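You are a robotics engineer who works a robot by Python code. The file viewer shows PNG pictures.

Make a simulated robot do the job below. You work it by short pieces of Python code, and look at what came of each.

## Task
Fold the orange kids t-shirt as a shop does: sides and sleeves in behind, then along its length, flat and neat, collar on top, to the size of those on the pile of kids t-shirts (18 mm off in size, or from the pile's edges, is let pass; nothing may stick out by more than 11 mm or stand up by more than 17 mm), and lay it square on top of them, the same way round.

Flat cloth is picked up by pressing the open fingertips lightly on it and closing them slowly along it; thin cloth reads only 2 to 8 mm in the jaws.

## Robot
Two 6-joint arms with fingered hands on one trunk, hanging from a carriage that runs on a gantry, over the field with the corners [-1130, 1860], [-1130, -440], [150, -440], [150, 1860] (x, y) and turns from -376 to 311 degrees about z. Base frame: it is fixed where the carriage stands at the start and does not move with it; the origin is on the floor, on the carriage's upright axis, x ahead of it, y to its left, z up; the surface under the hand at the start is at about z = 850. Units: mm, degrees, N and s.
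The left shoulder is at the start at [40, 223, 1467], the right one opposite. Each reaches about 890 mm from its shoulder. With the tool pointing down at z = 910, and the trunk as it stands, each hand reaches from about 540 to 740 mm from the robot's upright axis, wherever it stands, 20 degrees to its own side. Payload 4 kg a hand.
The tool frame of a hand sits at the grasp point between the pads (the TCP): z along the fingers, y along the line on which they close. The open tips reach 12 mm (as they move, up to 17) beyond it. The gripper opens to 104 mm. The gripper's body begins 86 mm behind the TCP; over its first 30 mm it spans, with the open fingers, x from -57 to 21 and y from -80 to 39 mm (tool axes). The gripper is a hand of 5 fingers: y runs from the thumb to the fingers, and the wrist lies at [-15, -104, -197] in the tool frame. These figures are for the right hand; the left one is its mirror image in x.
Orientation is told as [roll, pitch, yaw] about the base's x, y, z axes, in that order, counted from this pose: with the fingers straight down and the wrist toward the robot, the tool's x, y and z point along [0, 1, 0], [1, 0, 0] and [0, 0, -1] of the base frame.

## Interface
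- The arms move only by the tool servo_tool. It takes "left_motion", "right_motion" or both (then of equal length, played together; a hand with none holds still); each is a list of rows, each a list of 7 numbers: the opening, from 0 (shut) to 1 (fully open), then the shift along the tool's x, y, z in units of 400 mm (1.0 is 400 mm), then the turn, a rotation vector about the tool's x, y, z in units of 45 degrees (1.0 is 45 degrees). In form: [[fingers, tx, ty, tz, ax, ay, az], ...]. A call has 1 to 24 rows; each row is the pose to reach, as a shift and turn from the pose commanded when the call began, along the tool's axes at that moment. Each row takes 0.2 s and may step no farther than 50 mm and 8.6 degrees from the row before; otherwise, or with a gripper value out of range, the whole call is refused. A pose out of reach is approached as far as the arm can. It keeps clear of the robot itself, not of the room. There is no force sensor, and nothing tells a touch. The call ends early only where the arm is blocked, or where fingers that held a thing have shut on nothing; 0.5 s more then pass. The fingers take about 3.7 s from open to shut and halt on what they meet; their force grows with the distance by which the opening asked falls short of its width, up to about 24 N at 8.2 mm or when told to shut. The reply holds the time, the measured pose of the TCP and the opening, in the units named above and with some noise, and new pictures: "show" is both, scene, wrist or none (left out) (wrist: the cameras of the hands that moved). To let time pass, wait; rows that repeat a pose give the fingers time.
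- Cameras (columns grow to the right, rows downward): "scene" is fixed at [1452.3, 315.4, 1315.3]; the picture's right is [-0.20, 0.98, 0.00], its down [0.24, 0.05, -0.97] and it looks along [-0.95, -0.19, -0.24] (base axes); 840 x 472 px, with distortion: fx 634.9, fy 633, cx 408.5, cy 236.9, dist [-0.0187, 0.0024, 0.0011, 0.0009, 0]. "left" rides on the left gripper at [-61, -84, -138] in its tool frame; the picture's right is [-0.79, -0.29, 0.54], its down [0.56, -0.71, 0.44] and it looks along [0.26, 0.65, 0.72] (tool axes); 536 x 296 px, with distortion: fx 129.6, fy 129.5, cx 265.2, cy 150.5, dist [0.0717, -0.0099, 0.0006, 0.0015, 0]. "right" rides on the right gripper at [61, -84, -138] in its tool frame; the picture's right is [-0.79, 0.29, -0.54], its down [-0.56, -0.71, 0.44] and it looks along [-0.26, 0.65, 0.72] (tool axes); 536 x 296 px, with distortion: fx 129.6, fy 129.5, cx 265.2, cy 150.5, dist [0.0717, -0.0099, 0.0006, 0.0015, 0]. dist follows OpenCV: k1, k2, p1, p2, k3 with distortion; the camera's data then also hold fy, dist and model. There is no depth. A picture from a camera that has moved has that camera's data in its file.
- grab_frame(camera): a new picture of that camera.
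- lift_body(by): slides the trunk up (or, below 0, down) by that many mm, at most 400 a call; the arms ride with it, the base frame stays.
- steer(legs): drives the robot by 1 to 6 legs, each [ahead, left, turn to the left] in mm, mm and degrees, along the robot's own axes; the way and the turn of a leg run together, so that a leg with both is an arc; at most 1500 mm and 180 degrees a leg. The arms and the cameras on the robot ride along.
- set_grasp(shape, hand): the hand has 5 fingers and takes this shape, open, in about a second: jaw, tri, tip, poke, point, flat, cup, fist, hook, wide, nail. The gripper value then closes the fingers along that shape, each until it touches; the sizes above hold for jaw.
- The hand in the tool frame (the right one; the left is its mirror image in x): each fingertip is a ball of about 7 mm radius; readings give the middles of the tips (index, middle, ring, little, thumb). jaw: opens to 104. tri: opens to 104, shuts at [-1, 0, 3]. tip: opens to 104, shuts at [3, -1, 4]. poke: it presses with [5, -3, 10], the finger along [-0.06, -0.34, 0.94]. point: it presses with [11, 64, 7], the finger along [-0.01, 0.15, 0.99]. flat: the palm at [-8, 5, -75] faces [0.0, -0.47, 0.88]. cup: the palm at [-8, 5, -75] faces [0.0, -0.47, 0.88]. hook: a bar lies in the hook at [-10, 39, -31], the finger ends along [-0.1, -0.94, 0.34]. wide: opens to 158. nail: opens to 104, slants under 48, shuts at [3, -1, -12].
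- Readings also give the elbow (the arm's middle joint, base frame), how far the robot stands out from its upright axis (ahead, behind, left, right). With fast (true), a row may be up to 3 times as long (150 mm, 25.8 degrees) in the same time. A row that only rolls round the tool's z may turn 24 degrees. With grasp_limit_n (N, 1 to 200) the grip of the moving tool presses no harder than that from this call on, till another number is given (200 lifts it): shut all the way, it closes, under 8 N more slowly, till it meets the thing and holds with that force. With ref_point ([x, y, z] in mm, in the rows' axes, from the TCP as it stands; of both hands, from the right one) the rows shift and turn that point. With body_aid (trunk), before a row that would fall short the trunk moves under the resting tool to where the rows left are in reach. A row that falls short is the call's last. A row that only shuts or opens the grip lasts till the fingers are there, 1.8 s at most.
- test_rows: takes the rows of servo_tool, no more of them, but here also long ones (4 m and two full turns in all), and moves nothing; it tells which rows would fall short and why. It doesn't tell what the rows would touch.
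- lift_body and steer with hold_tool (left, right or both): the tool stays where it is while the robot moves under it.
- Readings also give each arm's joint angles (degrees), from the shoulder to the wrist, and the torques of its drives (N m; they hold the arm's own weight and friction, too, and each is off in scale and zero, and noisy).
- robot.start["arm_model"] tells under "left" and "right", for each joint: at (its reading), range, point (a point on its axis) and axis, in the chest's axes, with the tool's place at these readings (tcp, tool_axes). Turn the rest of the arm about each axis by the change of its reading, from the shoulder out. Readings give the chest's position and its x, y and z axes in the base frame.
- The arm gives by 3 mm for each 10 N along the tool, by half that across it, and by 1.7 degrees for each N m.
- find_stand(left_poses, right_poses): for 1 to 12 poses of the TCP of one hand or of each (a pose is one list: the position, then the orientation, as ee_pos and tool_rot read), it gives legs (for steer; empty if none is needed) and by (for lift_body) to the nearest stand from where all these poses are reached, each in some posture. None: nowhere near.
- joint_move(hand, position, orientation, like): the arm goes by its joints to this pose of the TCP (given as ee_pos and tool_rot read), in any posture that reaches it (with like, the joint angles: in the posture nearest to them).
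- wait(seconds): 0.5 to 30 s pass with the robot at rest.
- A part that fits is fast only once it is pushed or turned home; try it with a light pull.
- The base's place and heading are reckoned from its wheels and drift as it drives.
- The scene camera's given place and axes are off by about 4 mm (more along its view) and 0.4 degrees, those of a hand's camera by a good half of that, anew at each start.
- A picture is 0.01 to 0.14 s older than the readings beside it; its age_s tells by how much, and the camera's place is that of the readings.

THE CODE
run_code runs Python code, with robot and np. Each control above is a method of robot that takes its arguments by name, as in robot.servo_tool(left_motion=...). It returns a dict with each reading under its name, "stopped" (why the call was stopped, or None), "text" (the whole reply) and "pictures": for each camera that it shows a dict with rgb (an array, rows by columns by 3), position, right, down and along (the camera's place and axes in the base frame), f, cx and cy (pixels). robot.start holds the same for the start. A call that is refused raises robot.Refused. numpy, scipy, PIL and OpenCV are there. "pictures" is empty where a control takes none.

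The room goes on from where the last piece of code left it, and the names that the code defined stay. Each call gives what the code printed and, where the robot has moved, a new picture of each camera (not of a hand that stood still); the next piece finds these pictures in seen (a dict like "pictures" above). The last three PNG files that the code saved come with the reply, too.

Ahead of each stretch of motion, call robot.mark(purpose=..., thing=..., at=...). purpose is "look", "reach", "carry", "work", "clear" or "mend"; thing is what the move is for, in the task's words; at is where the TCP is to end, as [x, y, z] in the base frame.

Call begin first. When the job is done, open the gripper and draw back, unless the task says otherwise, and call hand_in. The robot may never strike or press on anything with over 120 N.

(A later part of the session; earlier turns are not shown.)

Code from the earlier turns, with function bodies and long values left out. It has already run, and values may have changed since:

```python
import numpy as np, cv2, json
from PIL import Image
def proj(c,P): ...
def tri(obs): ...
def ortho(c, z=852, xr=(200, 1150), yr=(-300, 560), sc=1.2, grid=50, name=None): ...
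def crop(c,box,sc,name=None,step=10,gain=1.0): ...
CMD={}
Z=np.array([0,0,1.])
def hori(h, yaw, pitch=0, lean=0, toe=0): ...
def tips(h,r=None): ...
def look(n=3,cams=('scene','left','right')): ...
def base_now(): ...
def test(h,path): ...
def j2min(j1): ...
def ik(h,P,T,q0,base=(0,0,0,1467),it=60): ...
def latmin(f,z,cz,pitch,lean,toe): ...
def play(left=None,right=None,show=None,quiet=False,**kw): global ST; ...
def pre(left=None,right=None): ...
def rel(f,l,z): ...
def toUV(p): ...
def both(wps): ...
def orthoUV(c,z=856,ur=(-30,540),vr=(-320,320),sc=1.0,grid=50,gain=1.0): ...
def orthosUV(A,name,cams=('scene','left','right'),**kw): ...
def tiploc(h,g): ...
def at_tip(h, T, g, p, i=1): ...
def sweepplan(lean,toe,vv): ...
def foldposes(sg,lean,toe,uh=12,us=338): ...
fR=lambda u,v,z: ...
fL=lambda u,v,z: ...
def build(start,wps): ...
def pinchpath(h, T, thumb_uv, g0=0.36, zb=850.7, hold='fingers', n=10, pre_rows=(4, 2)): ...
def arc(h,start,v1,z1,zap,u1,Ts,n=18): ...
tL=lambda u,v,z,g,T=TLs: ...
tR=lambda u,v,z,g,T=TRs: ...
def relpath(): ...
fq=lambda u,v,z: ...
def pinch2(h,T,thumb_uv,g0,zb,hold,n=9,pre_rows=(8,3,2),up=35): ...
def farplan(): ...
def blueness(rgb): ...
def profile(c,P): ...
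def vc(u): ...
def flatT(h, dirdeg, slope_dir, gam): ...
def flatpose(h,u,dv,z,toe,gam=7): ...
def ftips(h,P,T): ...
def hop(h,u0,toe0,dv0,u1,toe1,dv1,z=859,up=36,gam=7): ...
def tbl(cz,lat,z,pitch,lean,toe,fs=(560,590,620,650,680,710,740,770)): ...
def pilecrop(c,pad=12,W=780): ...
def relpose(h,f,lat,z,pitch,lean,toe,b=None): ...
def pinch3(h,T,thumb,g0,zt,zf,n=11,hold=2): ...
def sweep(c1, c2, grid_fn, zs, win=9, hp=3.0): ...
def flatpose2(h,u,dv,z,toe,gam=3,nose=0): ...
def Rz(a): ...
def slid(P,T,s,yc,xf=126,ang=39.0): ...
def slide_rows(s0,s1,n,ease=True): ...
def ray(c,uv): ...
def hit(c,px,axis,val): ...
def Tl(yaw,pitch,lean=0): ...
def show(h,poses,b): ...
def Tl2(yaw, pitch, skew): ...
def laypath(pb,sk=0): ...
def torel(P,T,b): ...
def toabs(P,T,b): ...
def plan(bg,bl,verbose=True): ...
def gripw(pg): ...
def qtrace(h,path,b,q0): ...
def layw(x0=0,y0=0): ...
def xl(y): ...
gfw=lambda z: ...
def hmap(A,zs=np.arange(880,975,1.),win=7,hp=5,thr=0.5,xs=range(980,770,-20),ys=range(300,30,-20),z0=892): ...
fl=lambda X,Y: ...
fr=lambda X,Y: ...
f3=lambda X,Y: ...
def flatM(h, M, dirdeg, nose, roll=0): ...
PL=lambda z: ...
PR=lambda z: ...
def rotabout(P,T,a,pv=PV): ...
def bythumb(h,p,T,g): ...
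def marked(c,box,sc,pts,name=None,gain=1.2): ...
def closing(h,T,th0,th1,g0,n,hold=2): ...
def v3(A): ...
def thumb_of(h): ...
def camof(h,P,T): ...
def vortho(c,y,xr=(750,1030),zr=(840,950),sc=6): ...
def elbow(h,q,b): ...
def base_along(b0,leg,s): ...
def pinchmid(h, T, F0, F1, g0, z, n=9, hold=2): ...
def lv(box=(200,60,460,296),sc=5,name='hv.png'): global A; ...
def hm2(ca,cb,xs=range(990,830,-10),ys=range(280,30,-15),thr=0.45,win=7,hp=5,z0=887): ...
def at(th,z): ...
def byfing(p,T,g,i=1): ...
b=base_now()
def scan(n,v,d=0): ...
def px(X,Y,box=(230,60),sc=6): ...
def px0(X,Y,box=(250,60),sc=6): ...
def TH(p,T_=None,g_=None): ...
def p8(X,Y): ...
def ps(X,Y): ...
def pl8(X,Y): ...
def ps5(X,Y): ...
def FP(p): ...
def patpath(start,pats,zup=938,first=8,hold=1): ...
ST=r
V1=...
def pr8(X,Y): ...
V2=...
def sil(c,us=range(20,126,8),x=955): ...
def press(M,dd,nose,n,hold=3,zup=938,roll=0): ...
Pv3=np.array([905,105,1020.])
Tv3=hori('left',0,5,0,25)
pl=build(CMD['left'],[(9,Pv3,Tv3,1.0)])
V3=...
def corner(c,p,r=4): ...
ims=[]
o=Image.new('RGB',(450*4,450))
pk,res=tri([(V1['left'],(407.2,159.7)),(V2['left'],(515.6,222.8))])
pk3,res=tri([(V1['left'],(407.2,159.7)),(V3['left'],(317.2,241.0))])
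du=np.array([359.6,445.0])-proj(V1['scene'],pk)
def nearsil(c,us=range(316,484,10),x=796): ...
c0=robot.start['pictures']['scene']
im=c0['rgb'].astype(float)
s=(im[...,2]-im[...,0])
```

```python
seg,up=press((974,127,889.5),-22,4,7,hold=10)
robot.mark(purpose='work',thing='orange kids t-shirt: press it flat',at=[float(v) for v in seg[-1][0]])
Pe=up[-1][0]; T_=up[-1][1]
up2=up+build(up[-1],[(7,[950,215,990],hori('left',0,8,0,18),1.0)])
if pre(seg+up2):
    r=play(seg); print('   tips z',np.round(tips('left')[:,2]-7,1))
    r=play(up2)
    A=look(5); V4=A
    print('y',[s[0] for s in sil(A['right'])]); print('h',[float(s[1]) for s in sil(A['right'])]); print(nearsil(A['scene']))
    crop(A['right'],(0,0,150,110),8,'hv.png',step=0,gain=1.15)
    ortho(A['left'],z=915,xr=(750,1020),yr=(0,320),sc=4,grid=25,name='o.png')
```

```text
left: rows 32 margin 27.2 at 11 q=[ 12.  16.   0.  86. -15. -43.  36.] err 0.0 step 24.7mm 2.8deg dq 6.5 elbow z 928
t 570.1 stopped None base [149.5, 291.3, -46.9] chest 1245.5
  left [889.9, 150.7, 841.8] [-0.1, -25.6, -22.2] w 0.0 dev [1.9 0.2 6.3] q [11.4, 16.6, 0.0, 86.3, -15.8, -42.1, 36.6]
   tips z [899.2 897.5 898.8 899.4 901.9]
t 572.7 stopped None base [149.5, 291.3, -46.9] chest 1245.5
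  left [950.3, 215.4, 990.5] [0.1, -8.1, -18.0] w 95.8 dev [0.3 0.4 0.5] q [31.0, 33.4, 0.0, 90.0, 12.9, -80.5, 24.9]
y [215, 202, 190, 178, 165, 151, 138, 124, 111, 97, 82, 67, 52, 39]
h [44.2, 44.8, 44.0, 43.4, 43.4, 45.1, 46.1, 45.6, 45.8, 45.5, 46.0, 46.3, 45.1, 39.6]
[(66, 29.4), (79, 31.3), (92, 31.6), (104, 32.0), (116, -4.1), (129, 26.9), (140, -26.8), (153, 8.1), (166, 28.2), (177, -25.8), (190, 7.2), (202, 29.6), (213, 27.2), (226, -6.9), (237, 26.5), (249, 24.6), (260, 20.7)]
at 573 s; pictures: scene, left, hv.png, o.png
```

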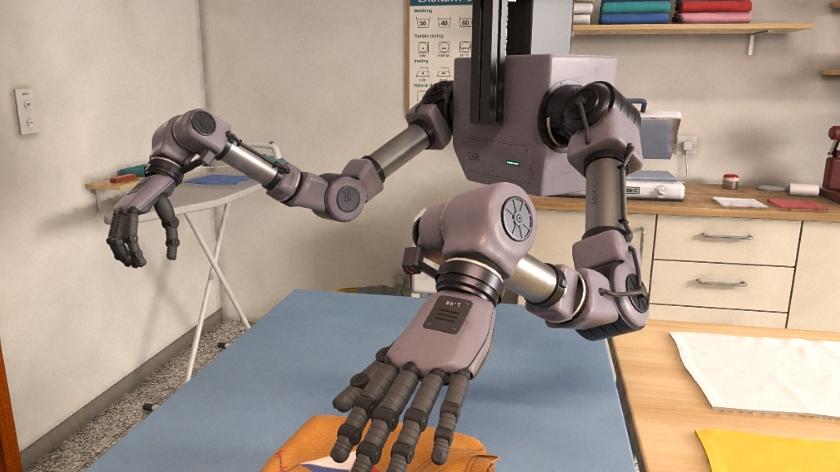

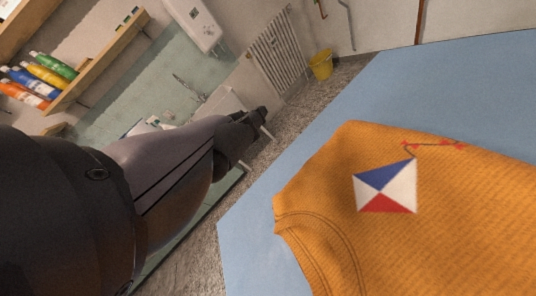

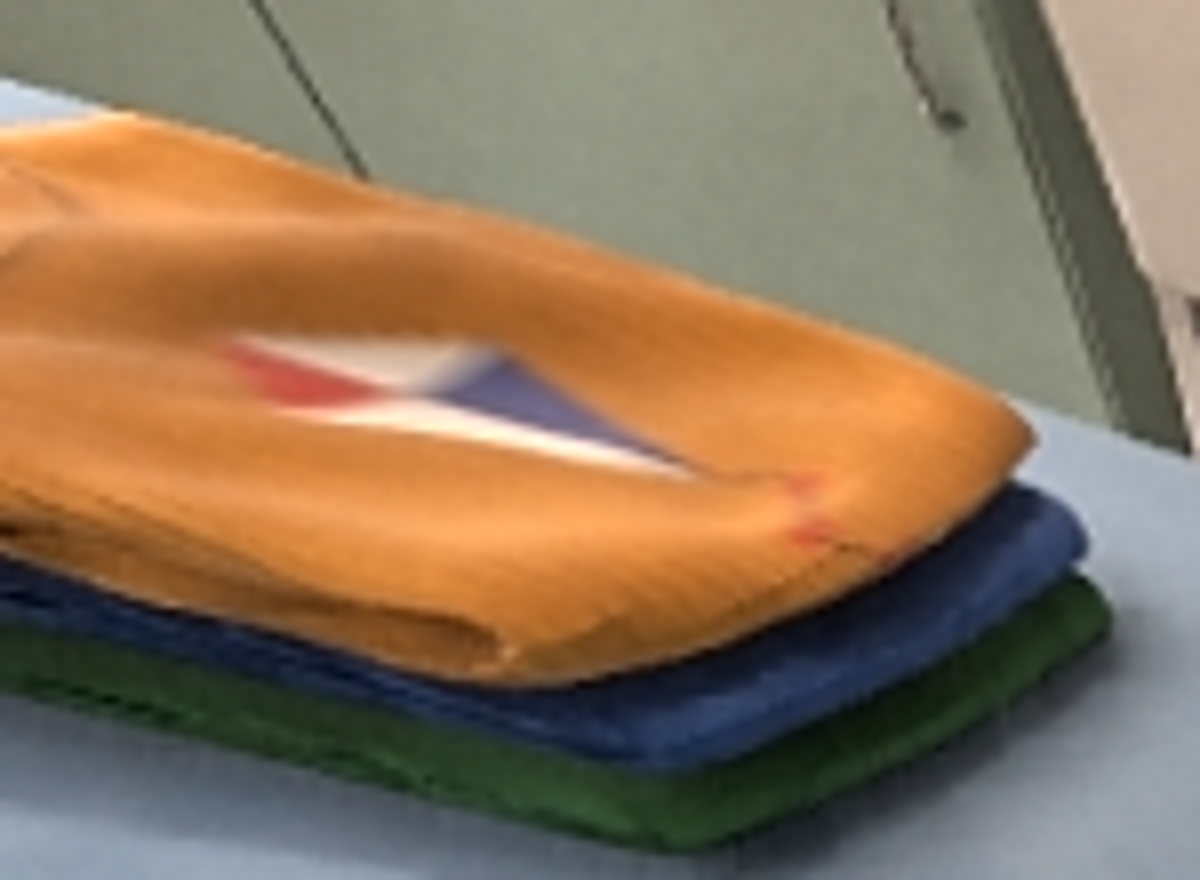

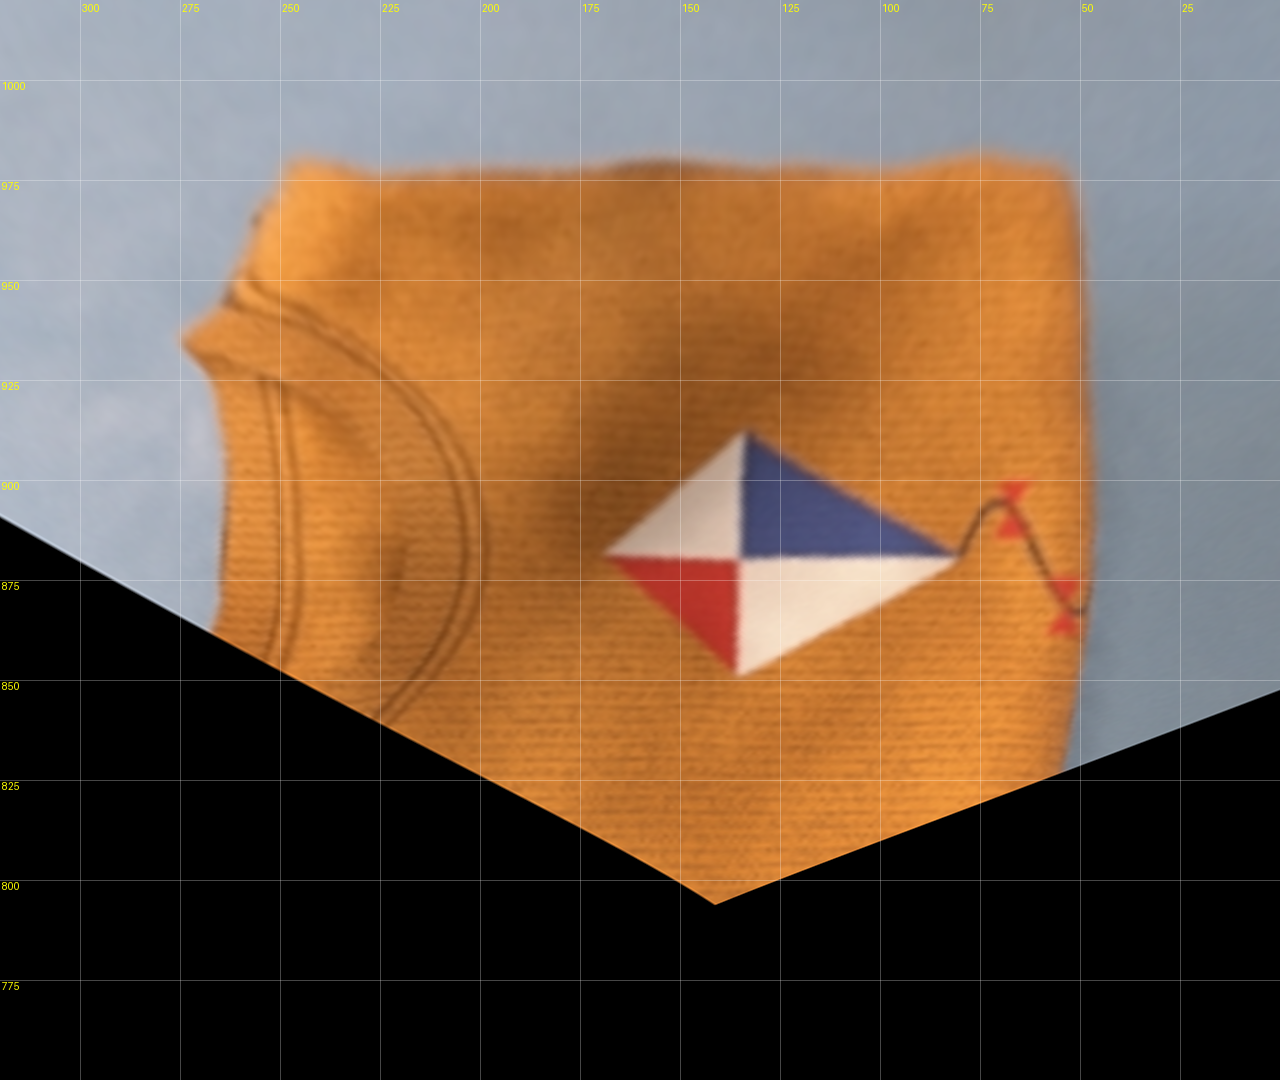

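```python
Pv5=np.array([850,225,1010.]); Tv5=hori('left',0,6,0,10)
robot.mark(purpose='clear',thing='orange kids t-shirt',at=[float(v) for v in Pv5])
pl=build(CMD['left'],[(6,Pv5,Tv5,1.0)])
if pre(pl):
    r=play(pl)
    A=look(5); V5=A; print(A['left']['position'])
    print('h',[float(s[1]) for s in sil(A['right'])]); print(nearsil(A['scene']))
    Hm,Sc=hm2(V4['left'],V5['left'],xs=range(990,790,-10),ys=range(280,30,-15),thr=0.45)
    crop(A['left'],(250,70,510,296),6,'hv.png',step=0,gain=1.15)
    ortho(A['left'],z=905,xr=(750,1020),yr=(0,320),sc=4,grid=25,name='o.png')
```

```text
left: rows 6 margin 15.4 at 5 q=[  23.   31.    0.  112.    6. -100.   37.] err 0.0 step 21.2mm 1.4deg dq 4.8 elbow z 984
t 574.4 stopped None base [149.5, 291.3, -46.9] chest 1245.5
  left [850.5, 225.7, 1010.2] [-0.1, -6.2, -10.0] w 95.8 dev [0.5 0.7 0.2] q [22.5, 30.8, 0.0, 112.5, 5.7, -99.3, 37.2]
[ 744.   182.6 1137.6]
h [45.4, 46.2, 45.6, 45.4, 45.6, 47.4, 48.1, 47.9, 47.2, 46.8, 47.3, 47.4, 45.6, 40.5]
[(66, 29.4), (79, 31.2), (91, 31.3), (104, 32.1), (117, 32.3), (129, 31.5), (141, 32.3), (153, 32.8), (166, 31.8), (178, 31.2), (190, 30.7), (202, 30.1), (213, 29.2), (225, 28.0), (237, 26.6), (249, 24.6), (260, 20.8)]
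y     280  265  250  235  220  205  190  175  160  145  130  115  100   85   70   55   40
990     72    .    .   20   22   21   22   22   27   24   23   21   20   24   24   23    6
980      .    .    .   22   23   22   22   24   28   26   23    .    .   26   26   25   15
970     14   17    .   24   25   24   23   26   28    .   25    .    .   28   28   25   19
960     18   20   22   24   28   29   27   29    .    .   30   29   32   30   30   25   21
950     17   20   22   24   24   37   32   32    .   34   33   29   35   28   42   27   19
940     13   18   21   23   23    .    .   34    .    .   33   28    .    .   43   24   18
930     12   16   22   24   21   25    .    .    .    .   25   26    .    .   45   24   16
920     12   16    4   27   22   25   30    .    .   24   24   22   22   22   21   23   19
910     16   17   13   11   23   26   30   31   24   23   23   22   21   21   20   20   20
900     -6    5   15   19    .   26   28   24   23   23   20   21   21   21   19   19   18
890     -7   23    8   20   20   25   26   22   21   20   20   21   22   21   19   20   18
880      .    .   15   19   22   24   24   21   20   20   21   21   22   21   20   20   18
870      .    .    .   18   23   23   22   21   21   20   21   22   22   21   20   20   18
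860      .    .    .    .    .   23   22    .   23   24   24   23   22   21   21   20   18
850      .    .    .    .    .    .    .    .   27   26   24   24   23   23   23    .    .
840      .    .    .    .    .    .    .    .   28   27   25   25   23    .    .    .    .
830      .    .    .    .    .    .    .    .    .   27   26    .    .    .    .    .    .
820      .    .    .    .    .    .    .    .    .    .    .    .    .    .    .    .    .
810      .    .    .    .    .    .    .    .    .   -7    2    .    .    .    .    .    .
800      .    .    .    .    .    .    .    .    .   -7    .    .    .    .    .    .    .
at 574 s; pictures: scene, left, hv.png, o.png
```

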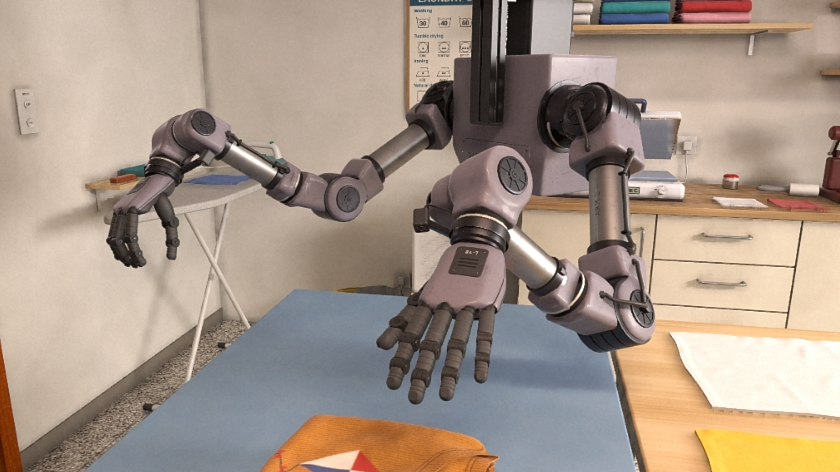

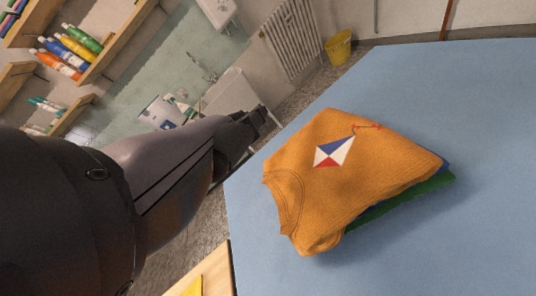

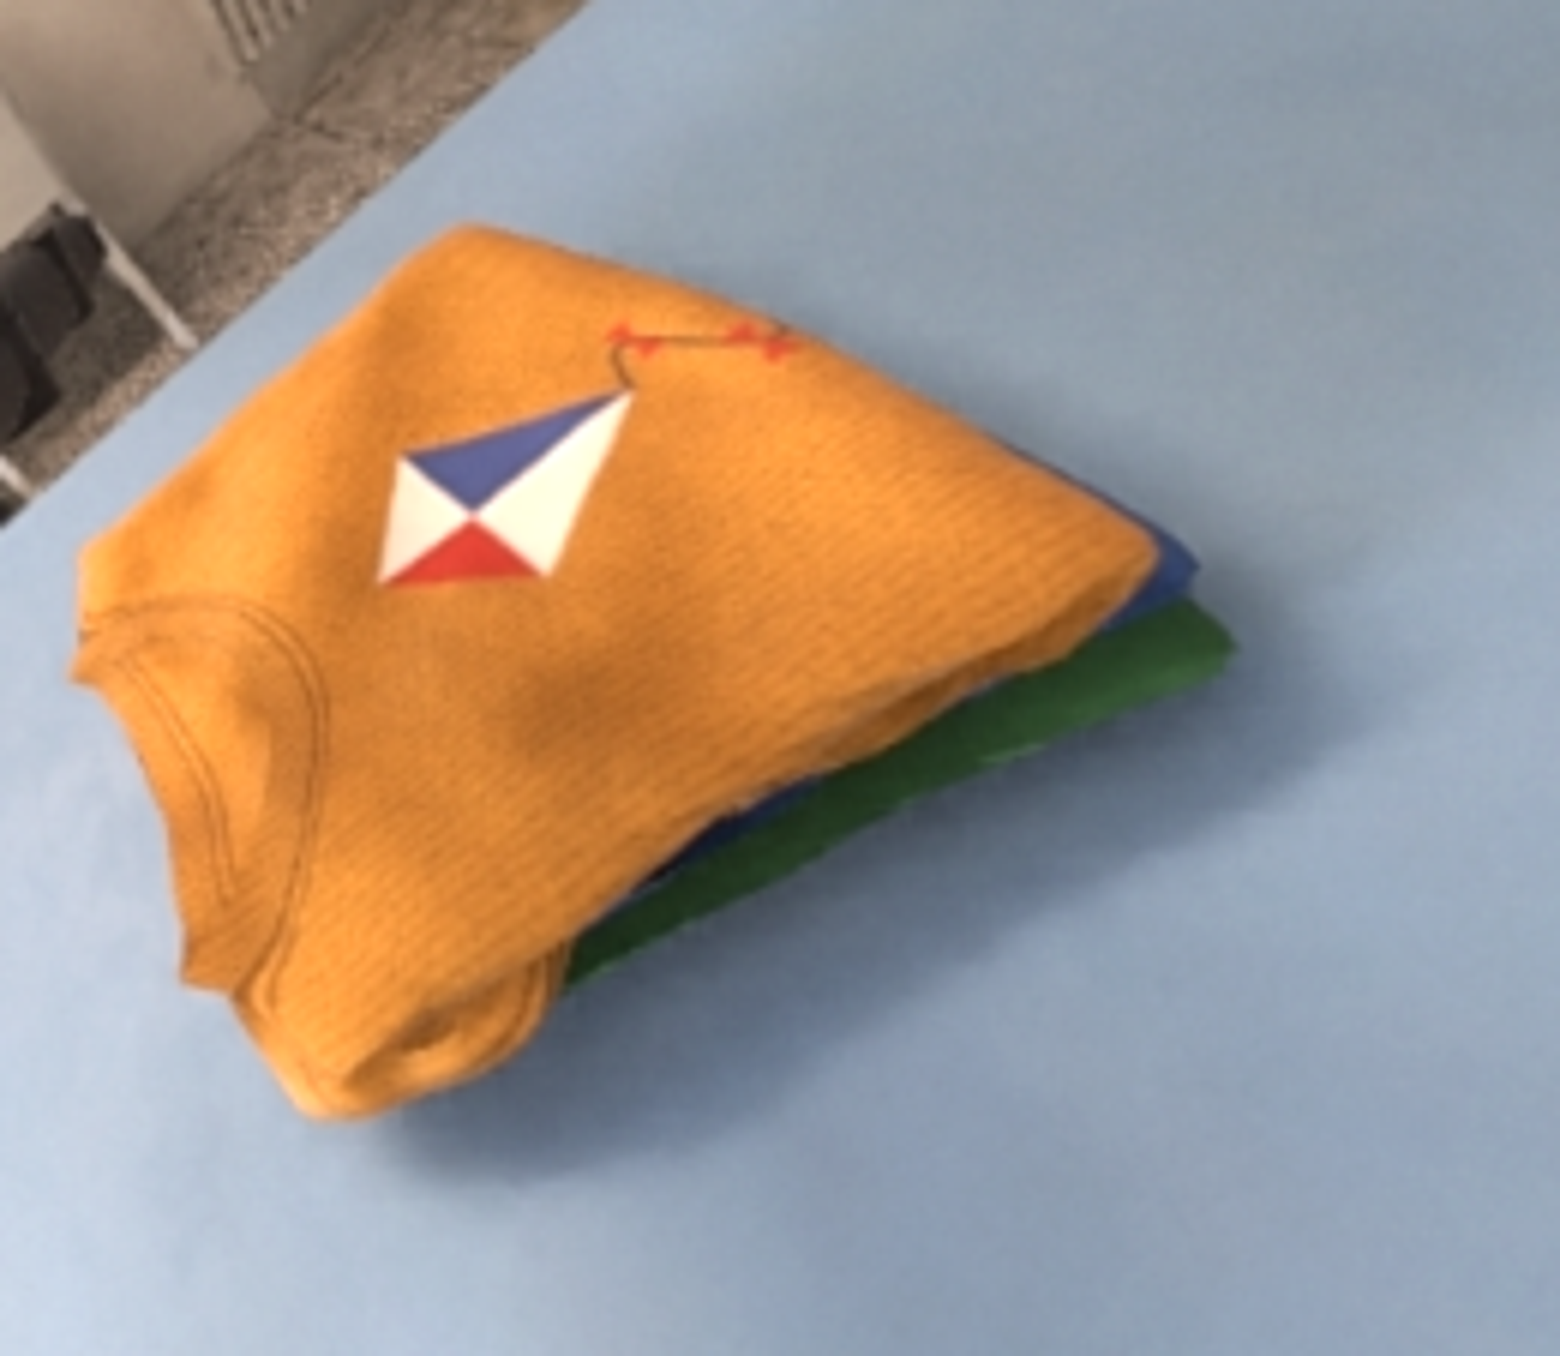

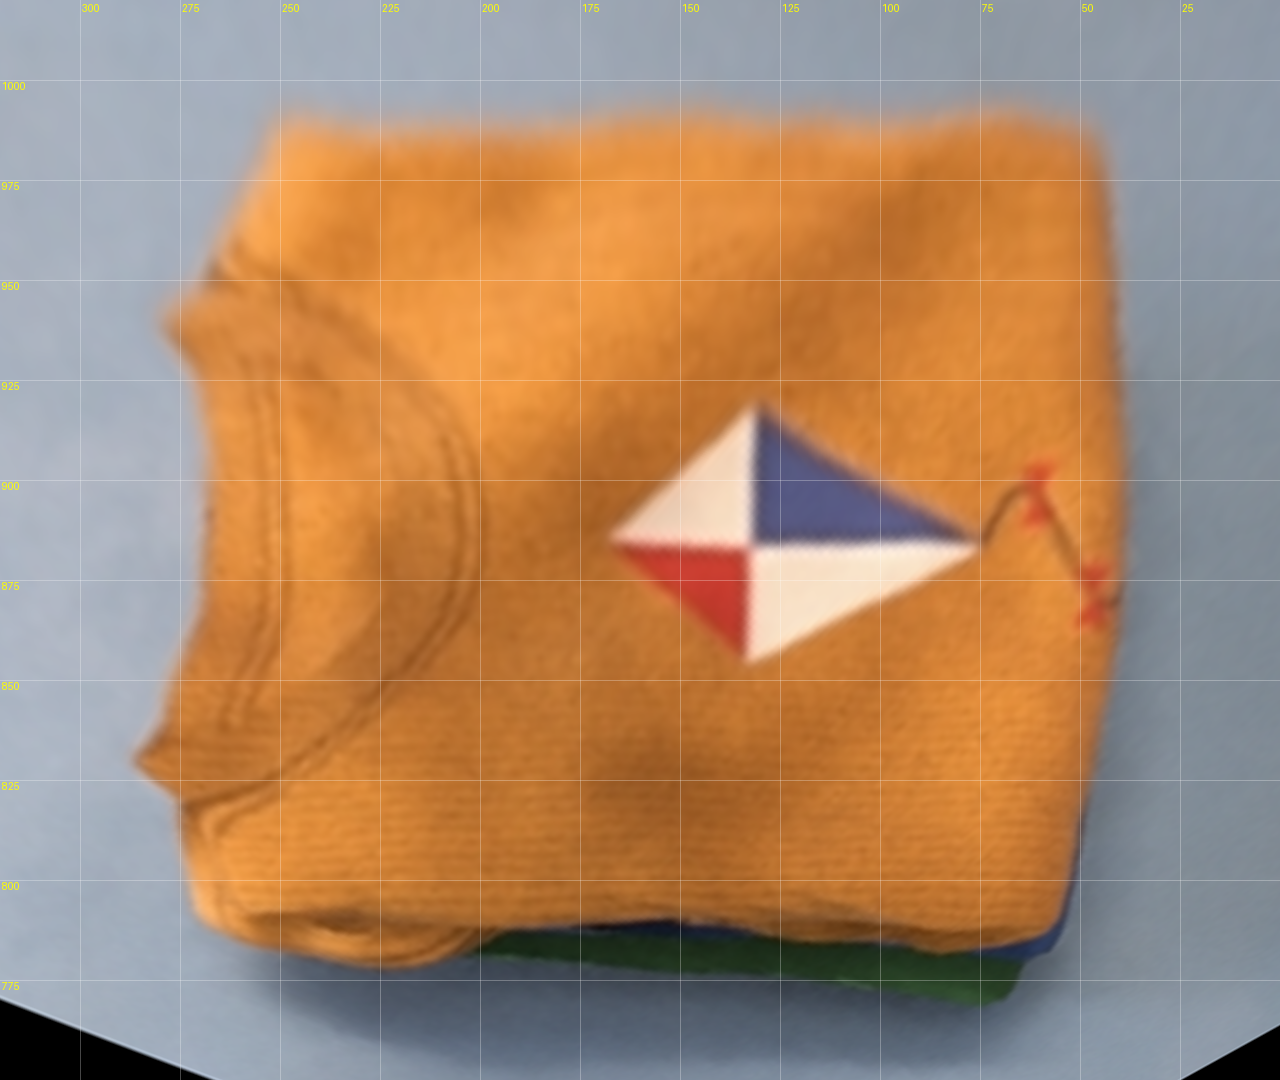

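```python
q=np.array(ST['left_joint angles'])
for dd in (-20,-28,-36):
  for nose in (15,25,35):
    s=f'{dd} {nose}: '
    for M in ((765,222,930),(765,222,888),(787,222,888.5)):
        P_,T_=flatM('left',M,dd,nose); q1,e,mg=ik('left',P_,T_,q,b)
        s+=f' e{e:.1f} mg{mg:.0f} el{elbow("left",q1,b)[2]:.0f} |'
    print(s,np.round(q1),np.round(ftips('left',P_,T_)-Z*7).tolist())
Tt=hori('left',0,33,0,10)
for p in ([764,226,895],[788,226,895.5]):
    P_=bythumb('left',p,Tt,0.7); q1,e,mg=ik('left',P_,Tt,q,b); print('thumb',np.round(q1),round(e,1),round(mg),np.round(elbow('left',q1,b)))
```

```text
-20 15:  e0.0 mg8 el909 | e0.0 mg14 el913 | e0.0 mg16 el915 | [-17.  12.   0. 128. -16. -68.  35.] [[768.0, 201.0, 891.0], [787.0, 222.0, 888.0], [787.0, 248.0, 891.0], [771.0, 280.0, 895.0], [720.0, 192.0, 904.0]]
-20 25:  e0.0 mg5 el909 | e0.0 mg10 el909 | e0.0 mg13 el916 | [-11.  16.   0. 131.  -6. -86.  34.] [[768.0, 201.0, 893.0], [787.0, 222.0, 888.0], [788.0, 247.0, 892.0], [772.0, 280.0, 901.0], [723.0, 190.0, 913.0]]
-20 35:  e0.0 mg3 el920 | e0.0 mg10 el914 | e0.0 mg12 el924 | [  -3.   22.    0.  132.    6. -102.   36.] [[769.0, 200.0, 895.0], [787.0, 222.0, 888.0], [789.0, 247.0, 894.0], [775.0, 279.0, 907.0], [728.0, 189.0, 922.0]]
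-28 15:  e0.0 mg6 el942 | e0.0 mg12 el937 | e0.0 mg14 el944 | [-23.  24.   0. 130.  -6. -63.  39.] [[765.0, 204.0, 891.0], [787.0, 222.0, 888.0], [791.0, 247.0, 891.0], [779.0, 282.0, 895.0], [716.0, 201.0, 904.0]]
-28 25:  e0.0 mg3 el950 | e0.0 mg8 el938 | e0.0 mg11 el951 | [-17.  30.   0. 133.   5. -79.  38.] [[766.0, 204.0, 893.0], [787.0, 222.0, 888.0], [791.0, 247.0, 892.0], [780.0, 281.0, 901.0], [719.0, 200.0, 913.0]]
-28 35:  e0.0 mg3 el966 | e0.0 mg7 el946 | e0.0 mg10 el961 | [ -9.  34.   0. 134.  18. -94.  39.] [[766.0, 203.0, 895.0], [787.0, 222.0, 888.0], [792.0, 247.0, 894.0], [783.0, 280.0, 907.0], [724.0, 197.0, 922.0]]
-36 15:  e0.0 mg6 el1034 | e0.0 mg12 el987 | e0.0 mg15 el999 | [-30.  39.   0. 129.   0. -53.  45.] [[763.0, 207.0, 891.0], [787.0, 222.0, 888.0], [794.0, 246.0, 891.0], [787.0, 282.0, 895.0], [714.0, 211.0, 904.0]]
-36 25:  e1.5 mg3 el1114 | e0.0 mg8 el1004 | e0.0 mg11 el1021 | [-25.  47.   0. 133.  14. -67.  46.] [[763.0, 207.0, 893.0], [787.0, 222.0, 888.0], [795.0, 246.0, 892.0], [789.0, 281.0, 901.0], [717.0, 209.0, 913.0]]
-36 35:  e3.2 mg2 el1123 | e0.0 mg7 el1017 | e0.0 mg10 el1032 | [-17.  52.   0. 134.  29. -80.  45.] [[764.0, 206.0, 895.0], [787.0, 222.0, 888.0], [795.0, 246.0, 894.0], [791.0, 280.0, 907.0], [721.0, 206.0, 922.0]]
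thumb [ -5.  14.   0. 115. -35. -58.  50.] 0.0 25 [398. 469. 910.]
thumb [ -3.  17.   0. 112. -32. -57.  52.] 0.0 28 [421. 472. 916.]
at 574 s; pictures: none, as the robot has not moved
```

```python
def FM(M): return flatM('left',M,-27,15,-4)
Pa,T_=FM((762,219,889)); Pb,_=FM((787,219,890.5)); Pu,_=FM((764,219,934))
print(np.round(ftips('left',Pb,T_)-Z*7,1))
robot.mark(purpose='mend',thing='orange kids t-shirt: tuck the hem in at the near edge',at=[float(v) for v in Pb])
pl=build(CMD['left'],[(10,Pu+[6,0,0],T_,1.0),(4,Pa,T_,1.0)])
print([round(ftips('left',p[0],p[1])[:,2].min()-7) for p in pl])
pl+=build(list(pl[-1]),[(6,Pb,T_,1.0)])+[(Pb,T_,1.0)]
if pre(pl):
    r=play(pl); print(np.round(tips('left'),1))
    A=look(3); crop(A['left'],(220,70,380,190),10,'hv.png',step=0,gain=1.25); crop(A['scene'],(300,380,540,472),6,'s.png',step=0,gain=1.1);
```

```text
[[765.8 200.3 894.9]
 [787.  219.  890.5]
 [790.  244.5 891.4]
 [777.  278.7 893.7]
 [717.3 196.7 909.8]]
[1027, 1019, 1010, 1000, 989, 978, 967, 955, 944, 934, 922, 908, 896, 889]
left: rows 21 margin 5.2 at 8 q=[-18.  25.   0. 139.  -4. -77.  41.] err 0.0 step 26.0mm 1.8deg dq 5.3 elbow z 933
t 578.7 stopped None base [149.5, 291.3, -46.9] chest 1245.5
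  left [692.9, 251.3, 855.5] [-3.5, -13.1, -25.4] w 95.8 dev [0.3 0.9 0.1] q [-22.0, 23.5, 0.0, 129.8, -5.8, -62.9, 41.1]
[[766.  201.9 901.2]
 [787.6 218.9 897.1]
 [789.2 245.6 899.3]
 [777.2 278.3 903.7]
 [716.2 199.7 916.2]]
at 579 s; pictures: scene, left, hv.png, s.png
```

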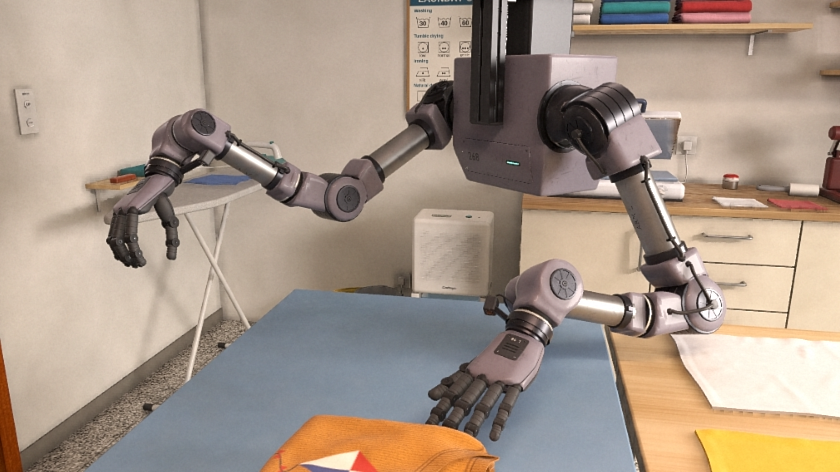

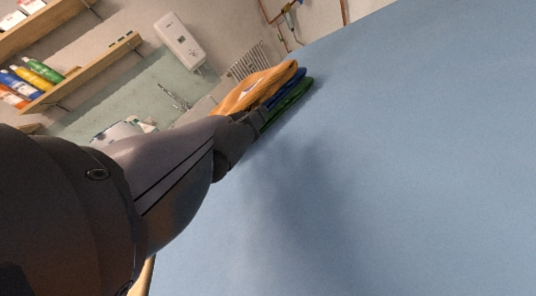

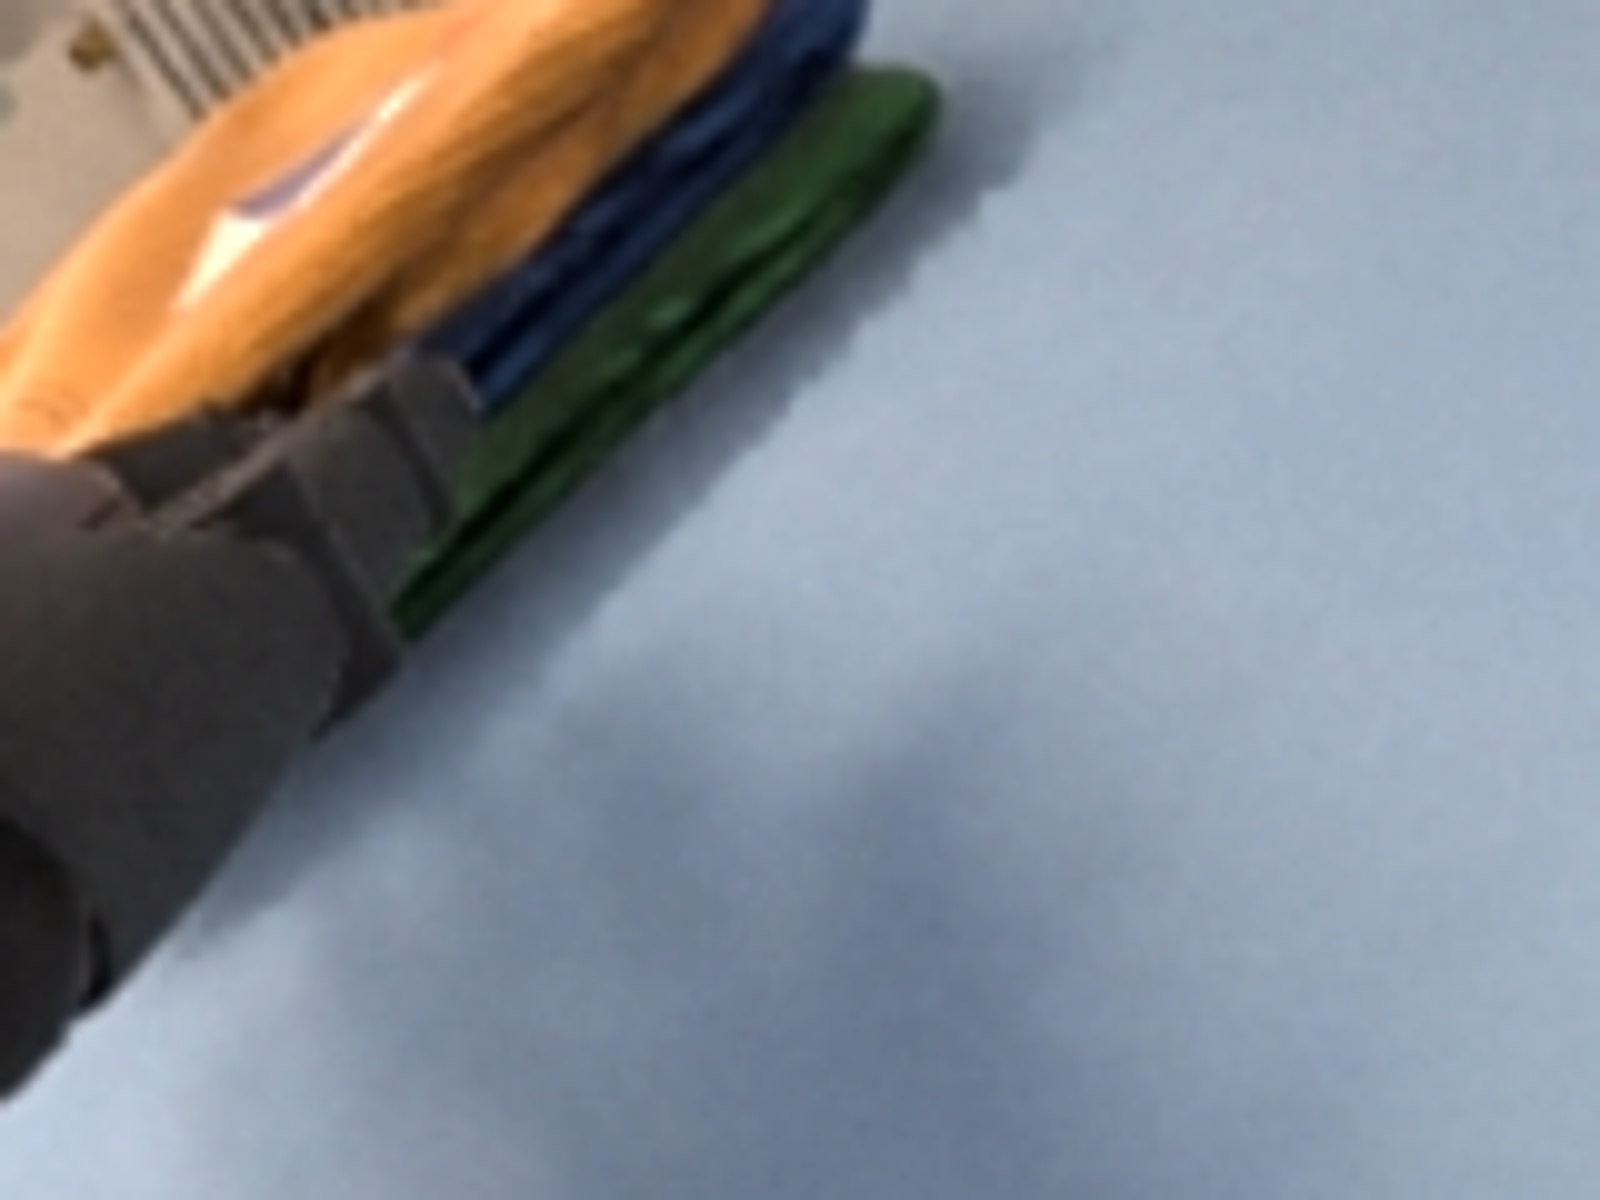

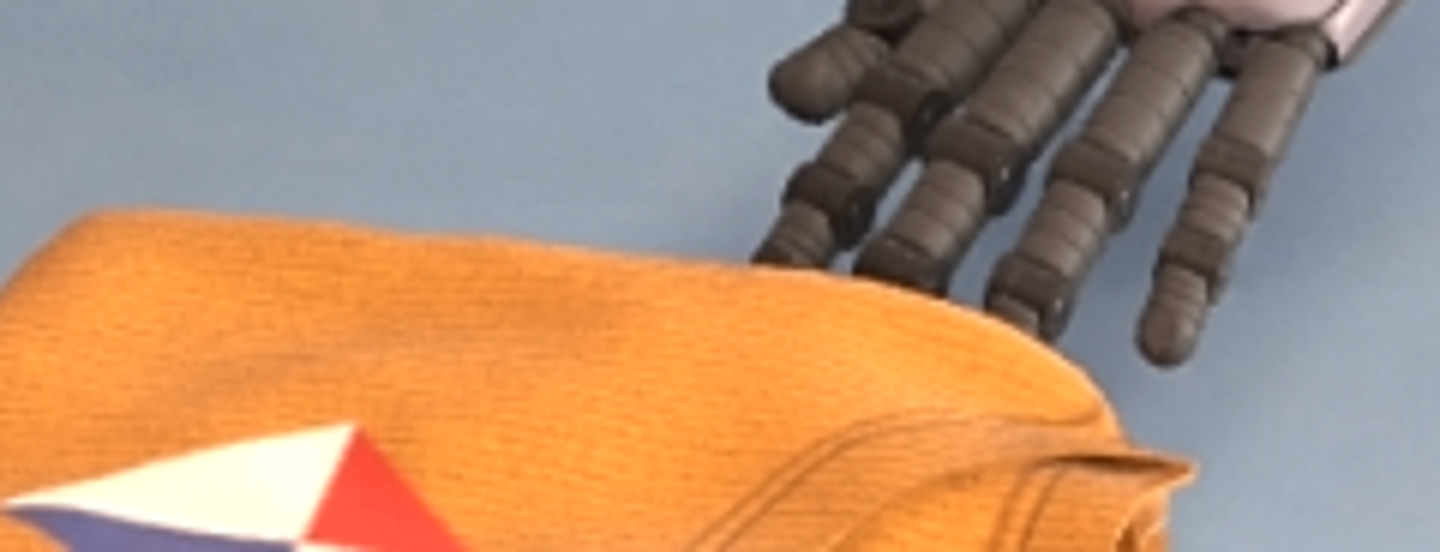

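```python
Pc,_=FM((791,219,891.5)); Pd,_=FM((764,220,891)); Pe,_=FM((768,220,938))
pl=build(CMD['left'],[(2,Pc,T_,1.0)])
pl+=build(list(pl[-1]),[(5,Pd,T_,1.0)])
pl+=build(list(pl[-1]),[(3,Pe,T_,1.0),(9,Pv5+[10,10,0],Tv5,1.0)])
robot.mark(purpose='clear',thing='orange kids t-shirt',at=[float(v) for v in Pv5+[10,10,0]])
if pre(pl):
    r=play(pl)
    A=look(5); V6=A; print(A['left']['position'])
    print('h',[float(s[1]) for s in sil(A['right'])]); print(nearsil(A['scene']))
    crop(A['left'],(250,70,510,296),6,'hv.png',step=0,gain=1.15)
    ortho(A['left'],z=902,xr=(750,1020),yr=(0,320),sc=4,grid=25,name='o.png')
    crop(A['scene'],(240,370,540,472),5,'s.png',step=0,gain=1.1)
```

```text
left: rows 19 margin 4.1 at 10 q=[-18.  25.   0. 140.  -4. -78.  41.] err 0.0 step 31.4mm 2.0deg dq 6.0 elbow z 934
t 583.0 stopped None base [149.5, 291.3, -46.9] chest 1245.5
  left [860.3, 235.2, 1010.9] [-0.2, -6.0, -9.9] w 95.8 dev [0.3 0.2 0.9] q [21.9, 34.1, 0.0, 111.7, 9.0, -98.0, 38.7]
[ 754.5  192.2 1138.7]
h [46.0, 46.5, 46.3, 45.8, 45.9, 47.8, 48.4, 48.0, 47.8, 47.1, 47.5, 47.6, 45.8, 41.0]
[(66, 29.3), (79, 31.2), (92, 31.3), (104, 32.0), (117, 32.6), (129, 31.6), (141, 32.4), (153, 33.0), (166, 32.6), (178, 32.3), (190, 32.9), (202, 33.1), (213, 33.6), (225, 33.0), (237, 30.7), (249, 27.8), (260, 22.6)]
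at 583 s; pictures: scene, left, hv.png, o.png, s.png
```

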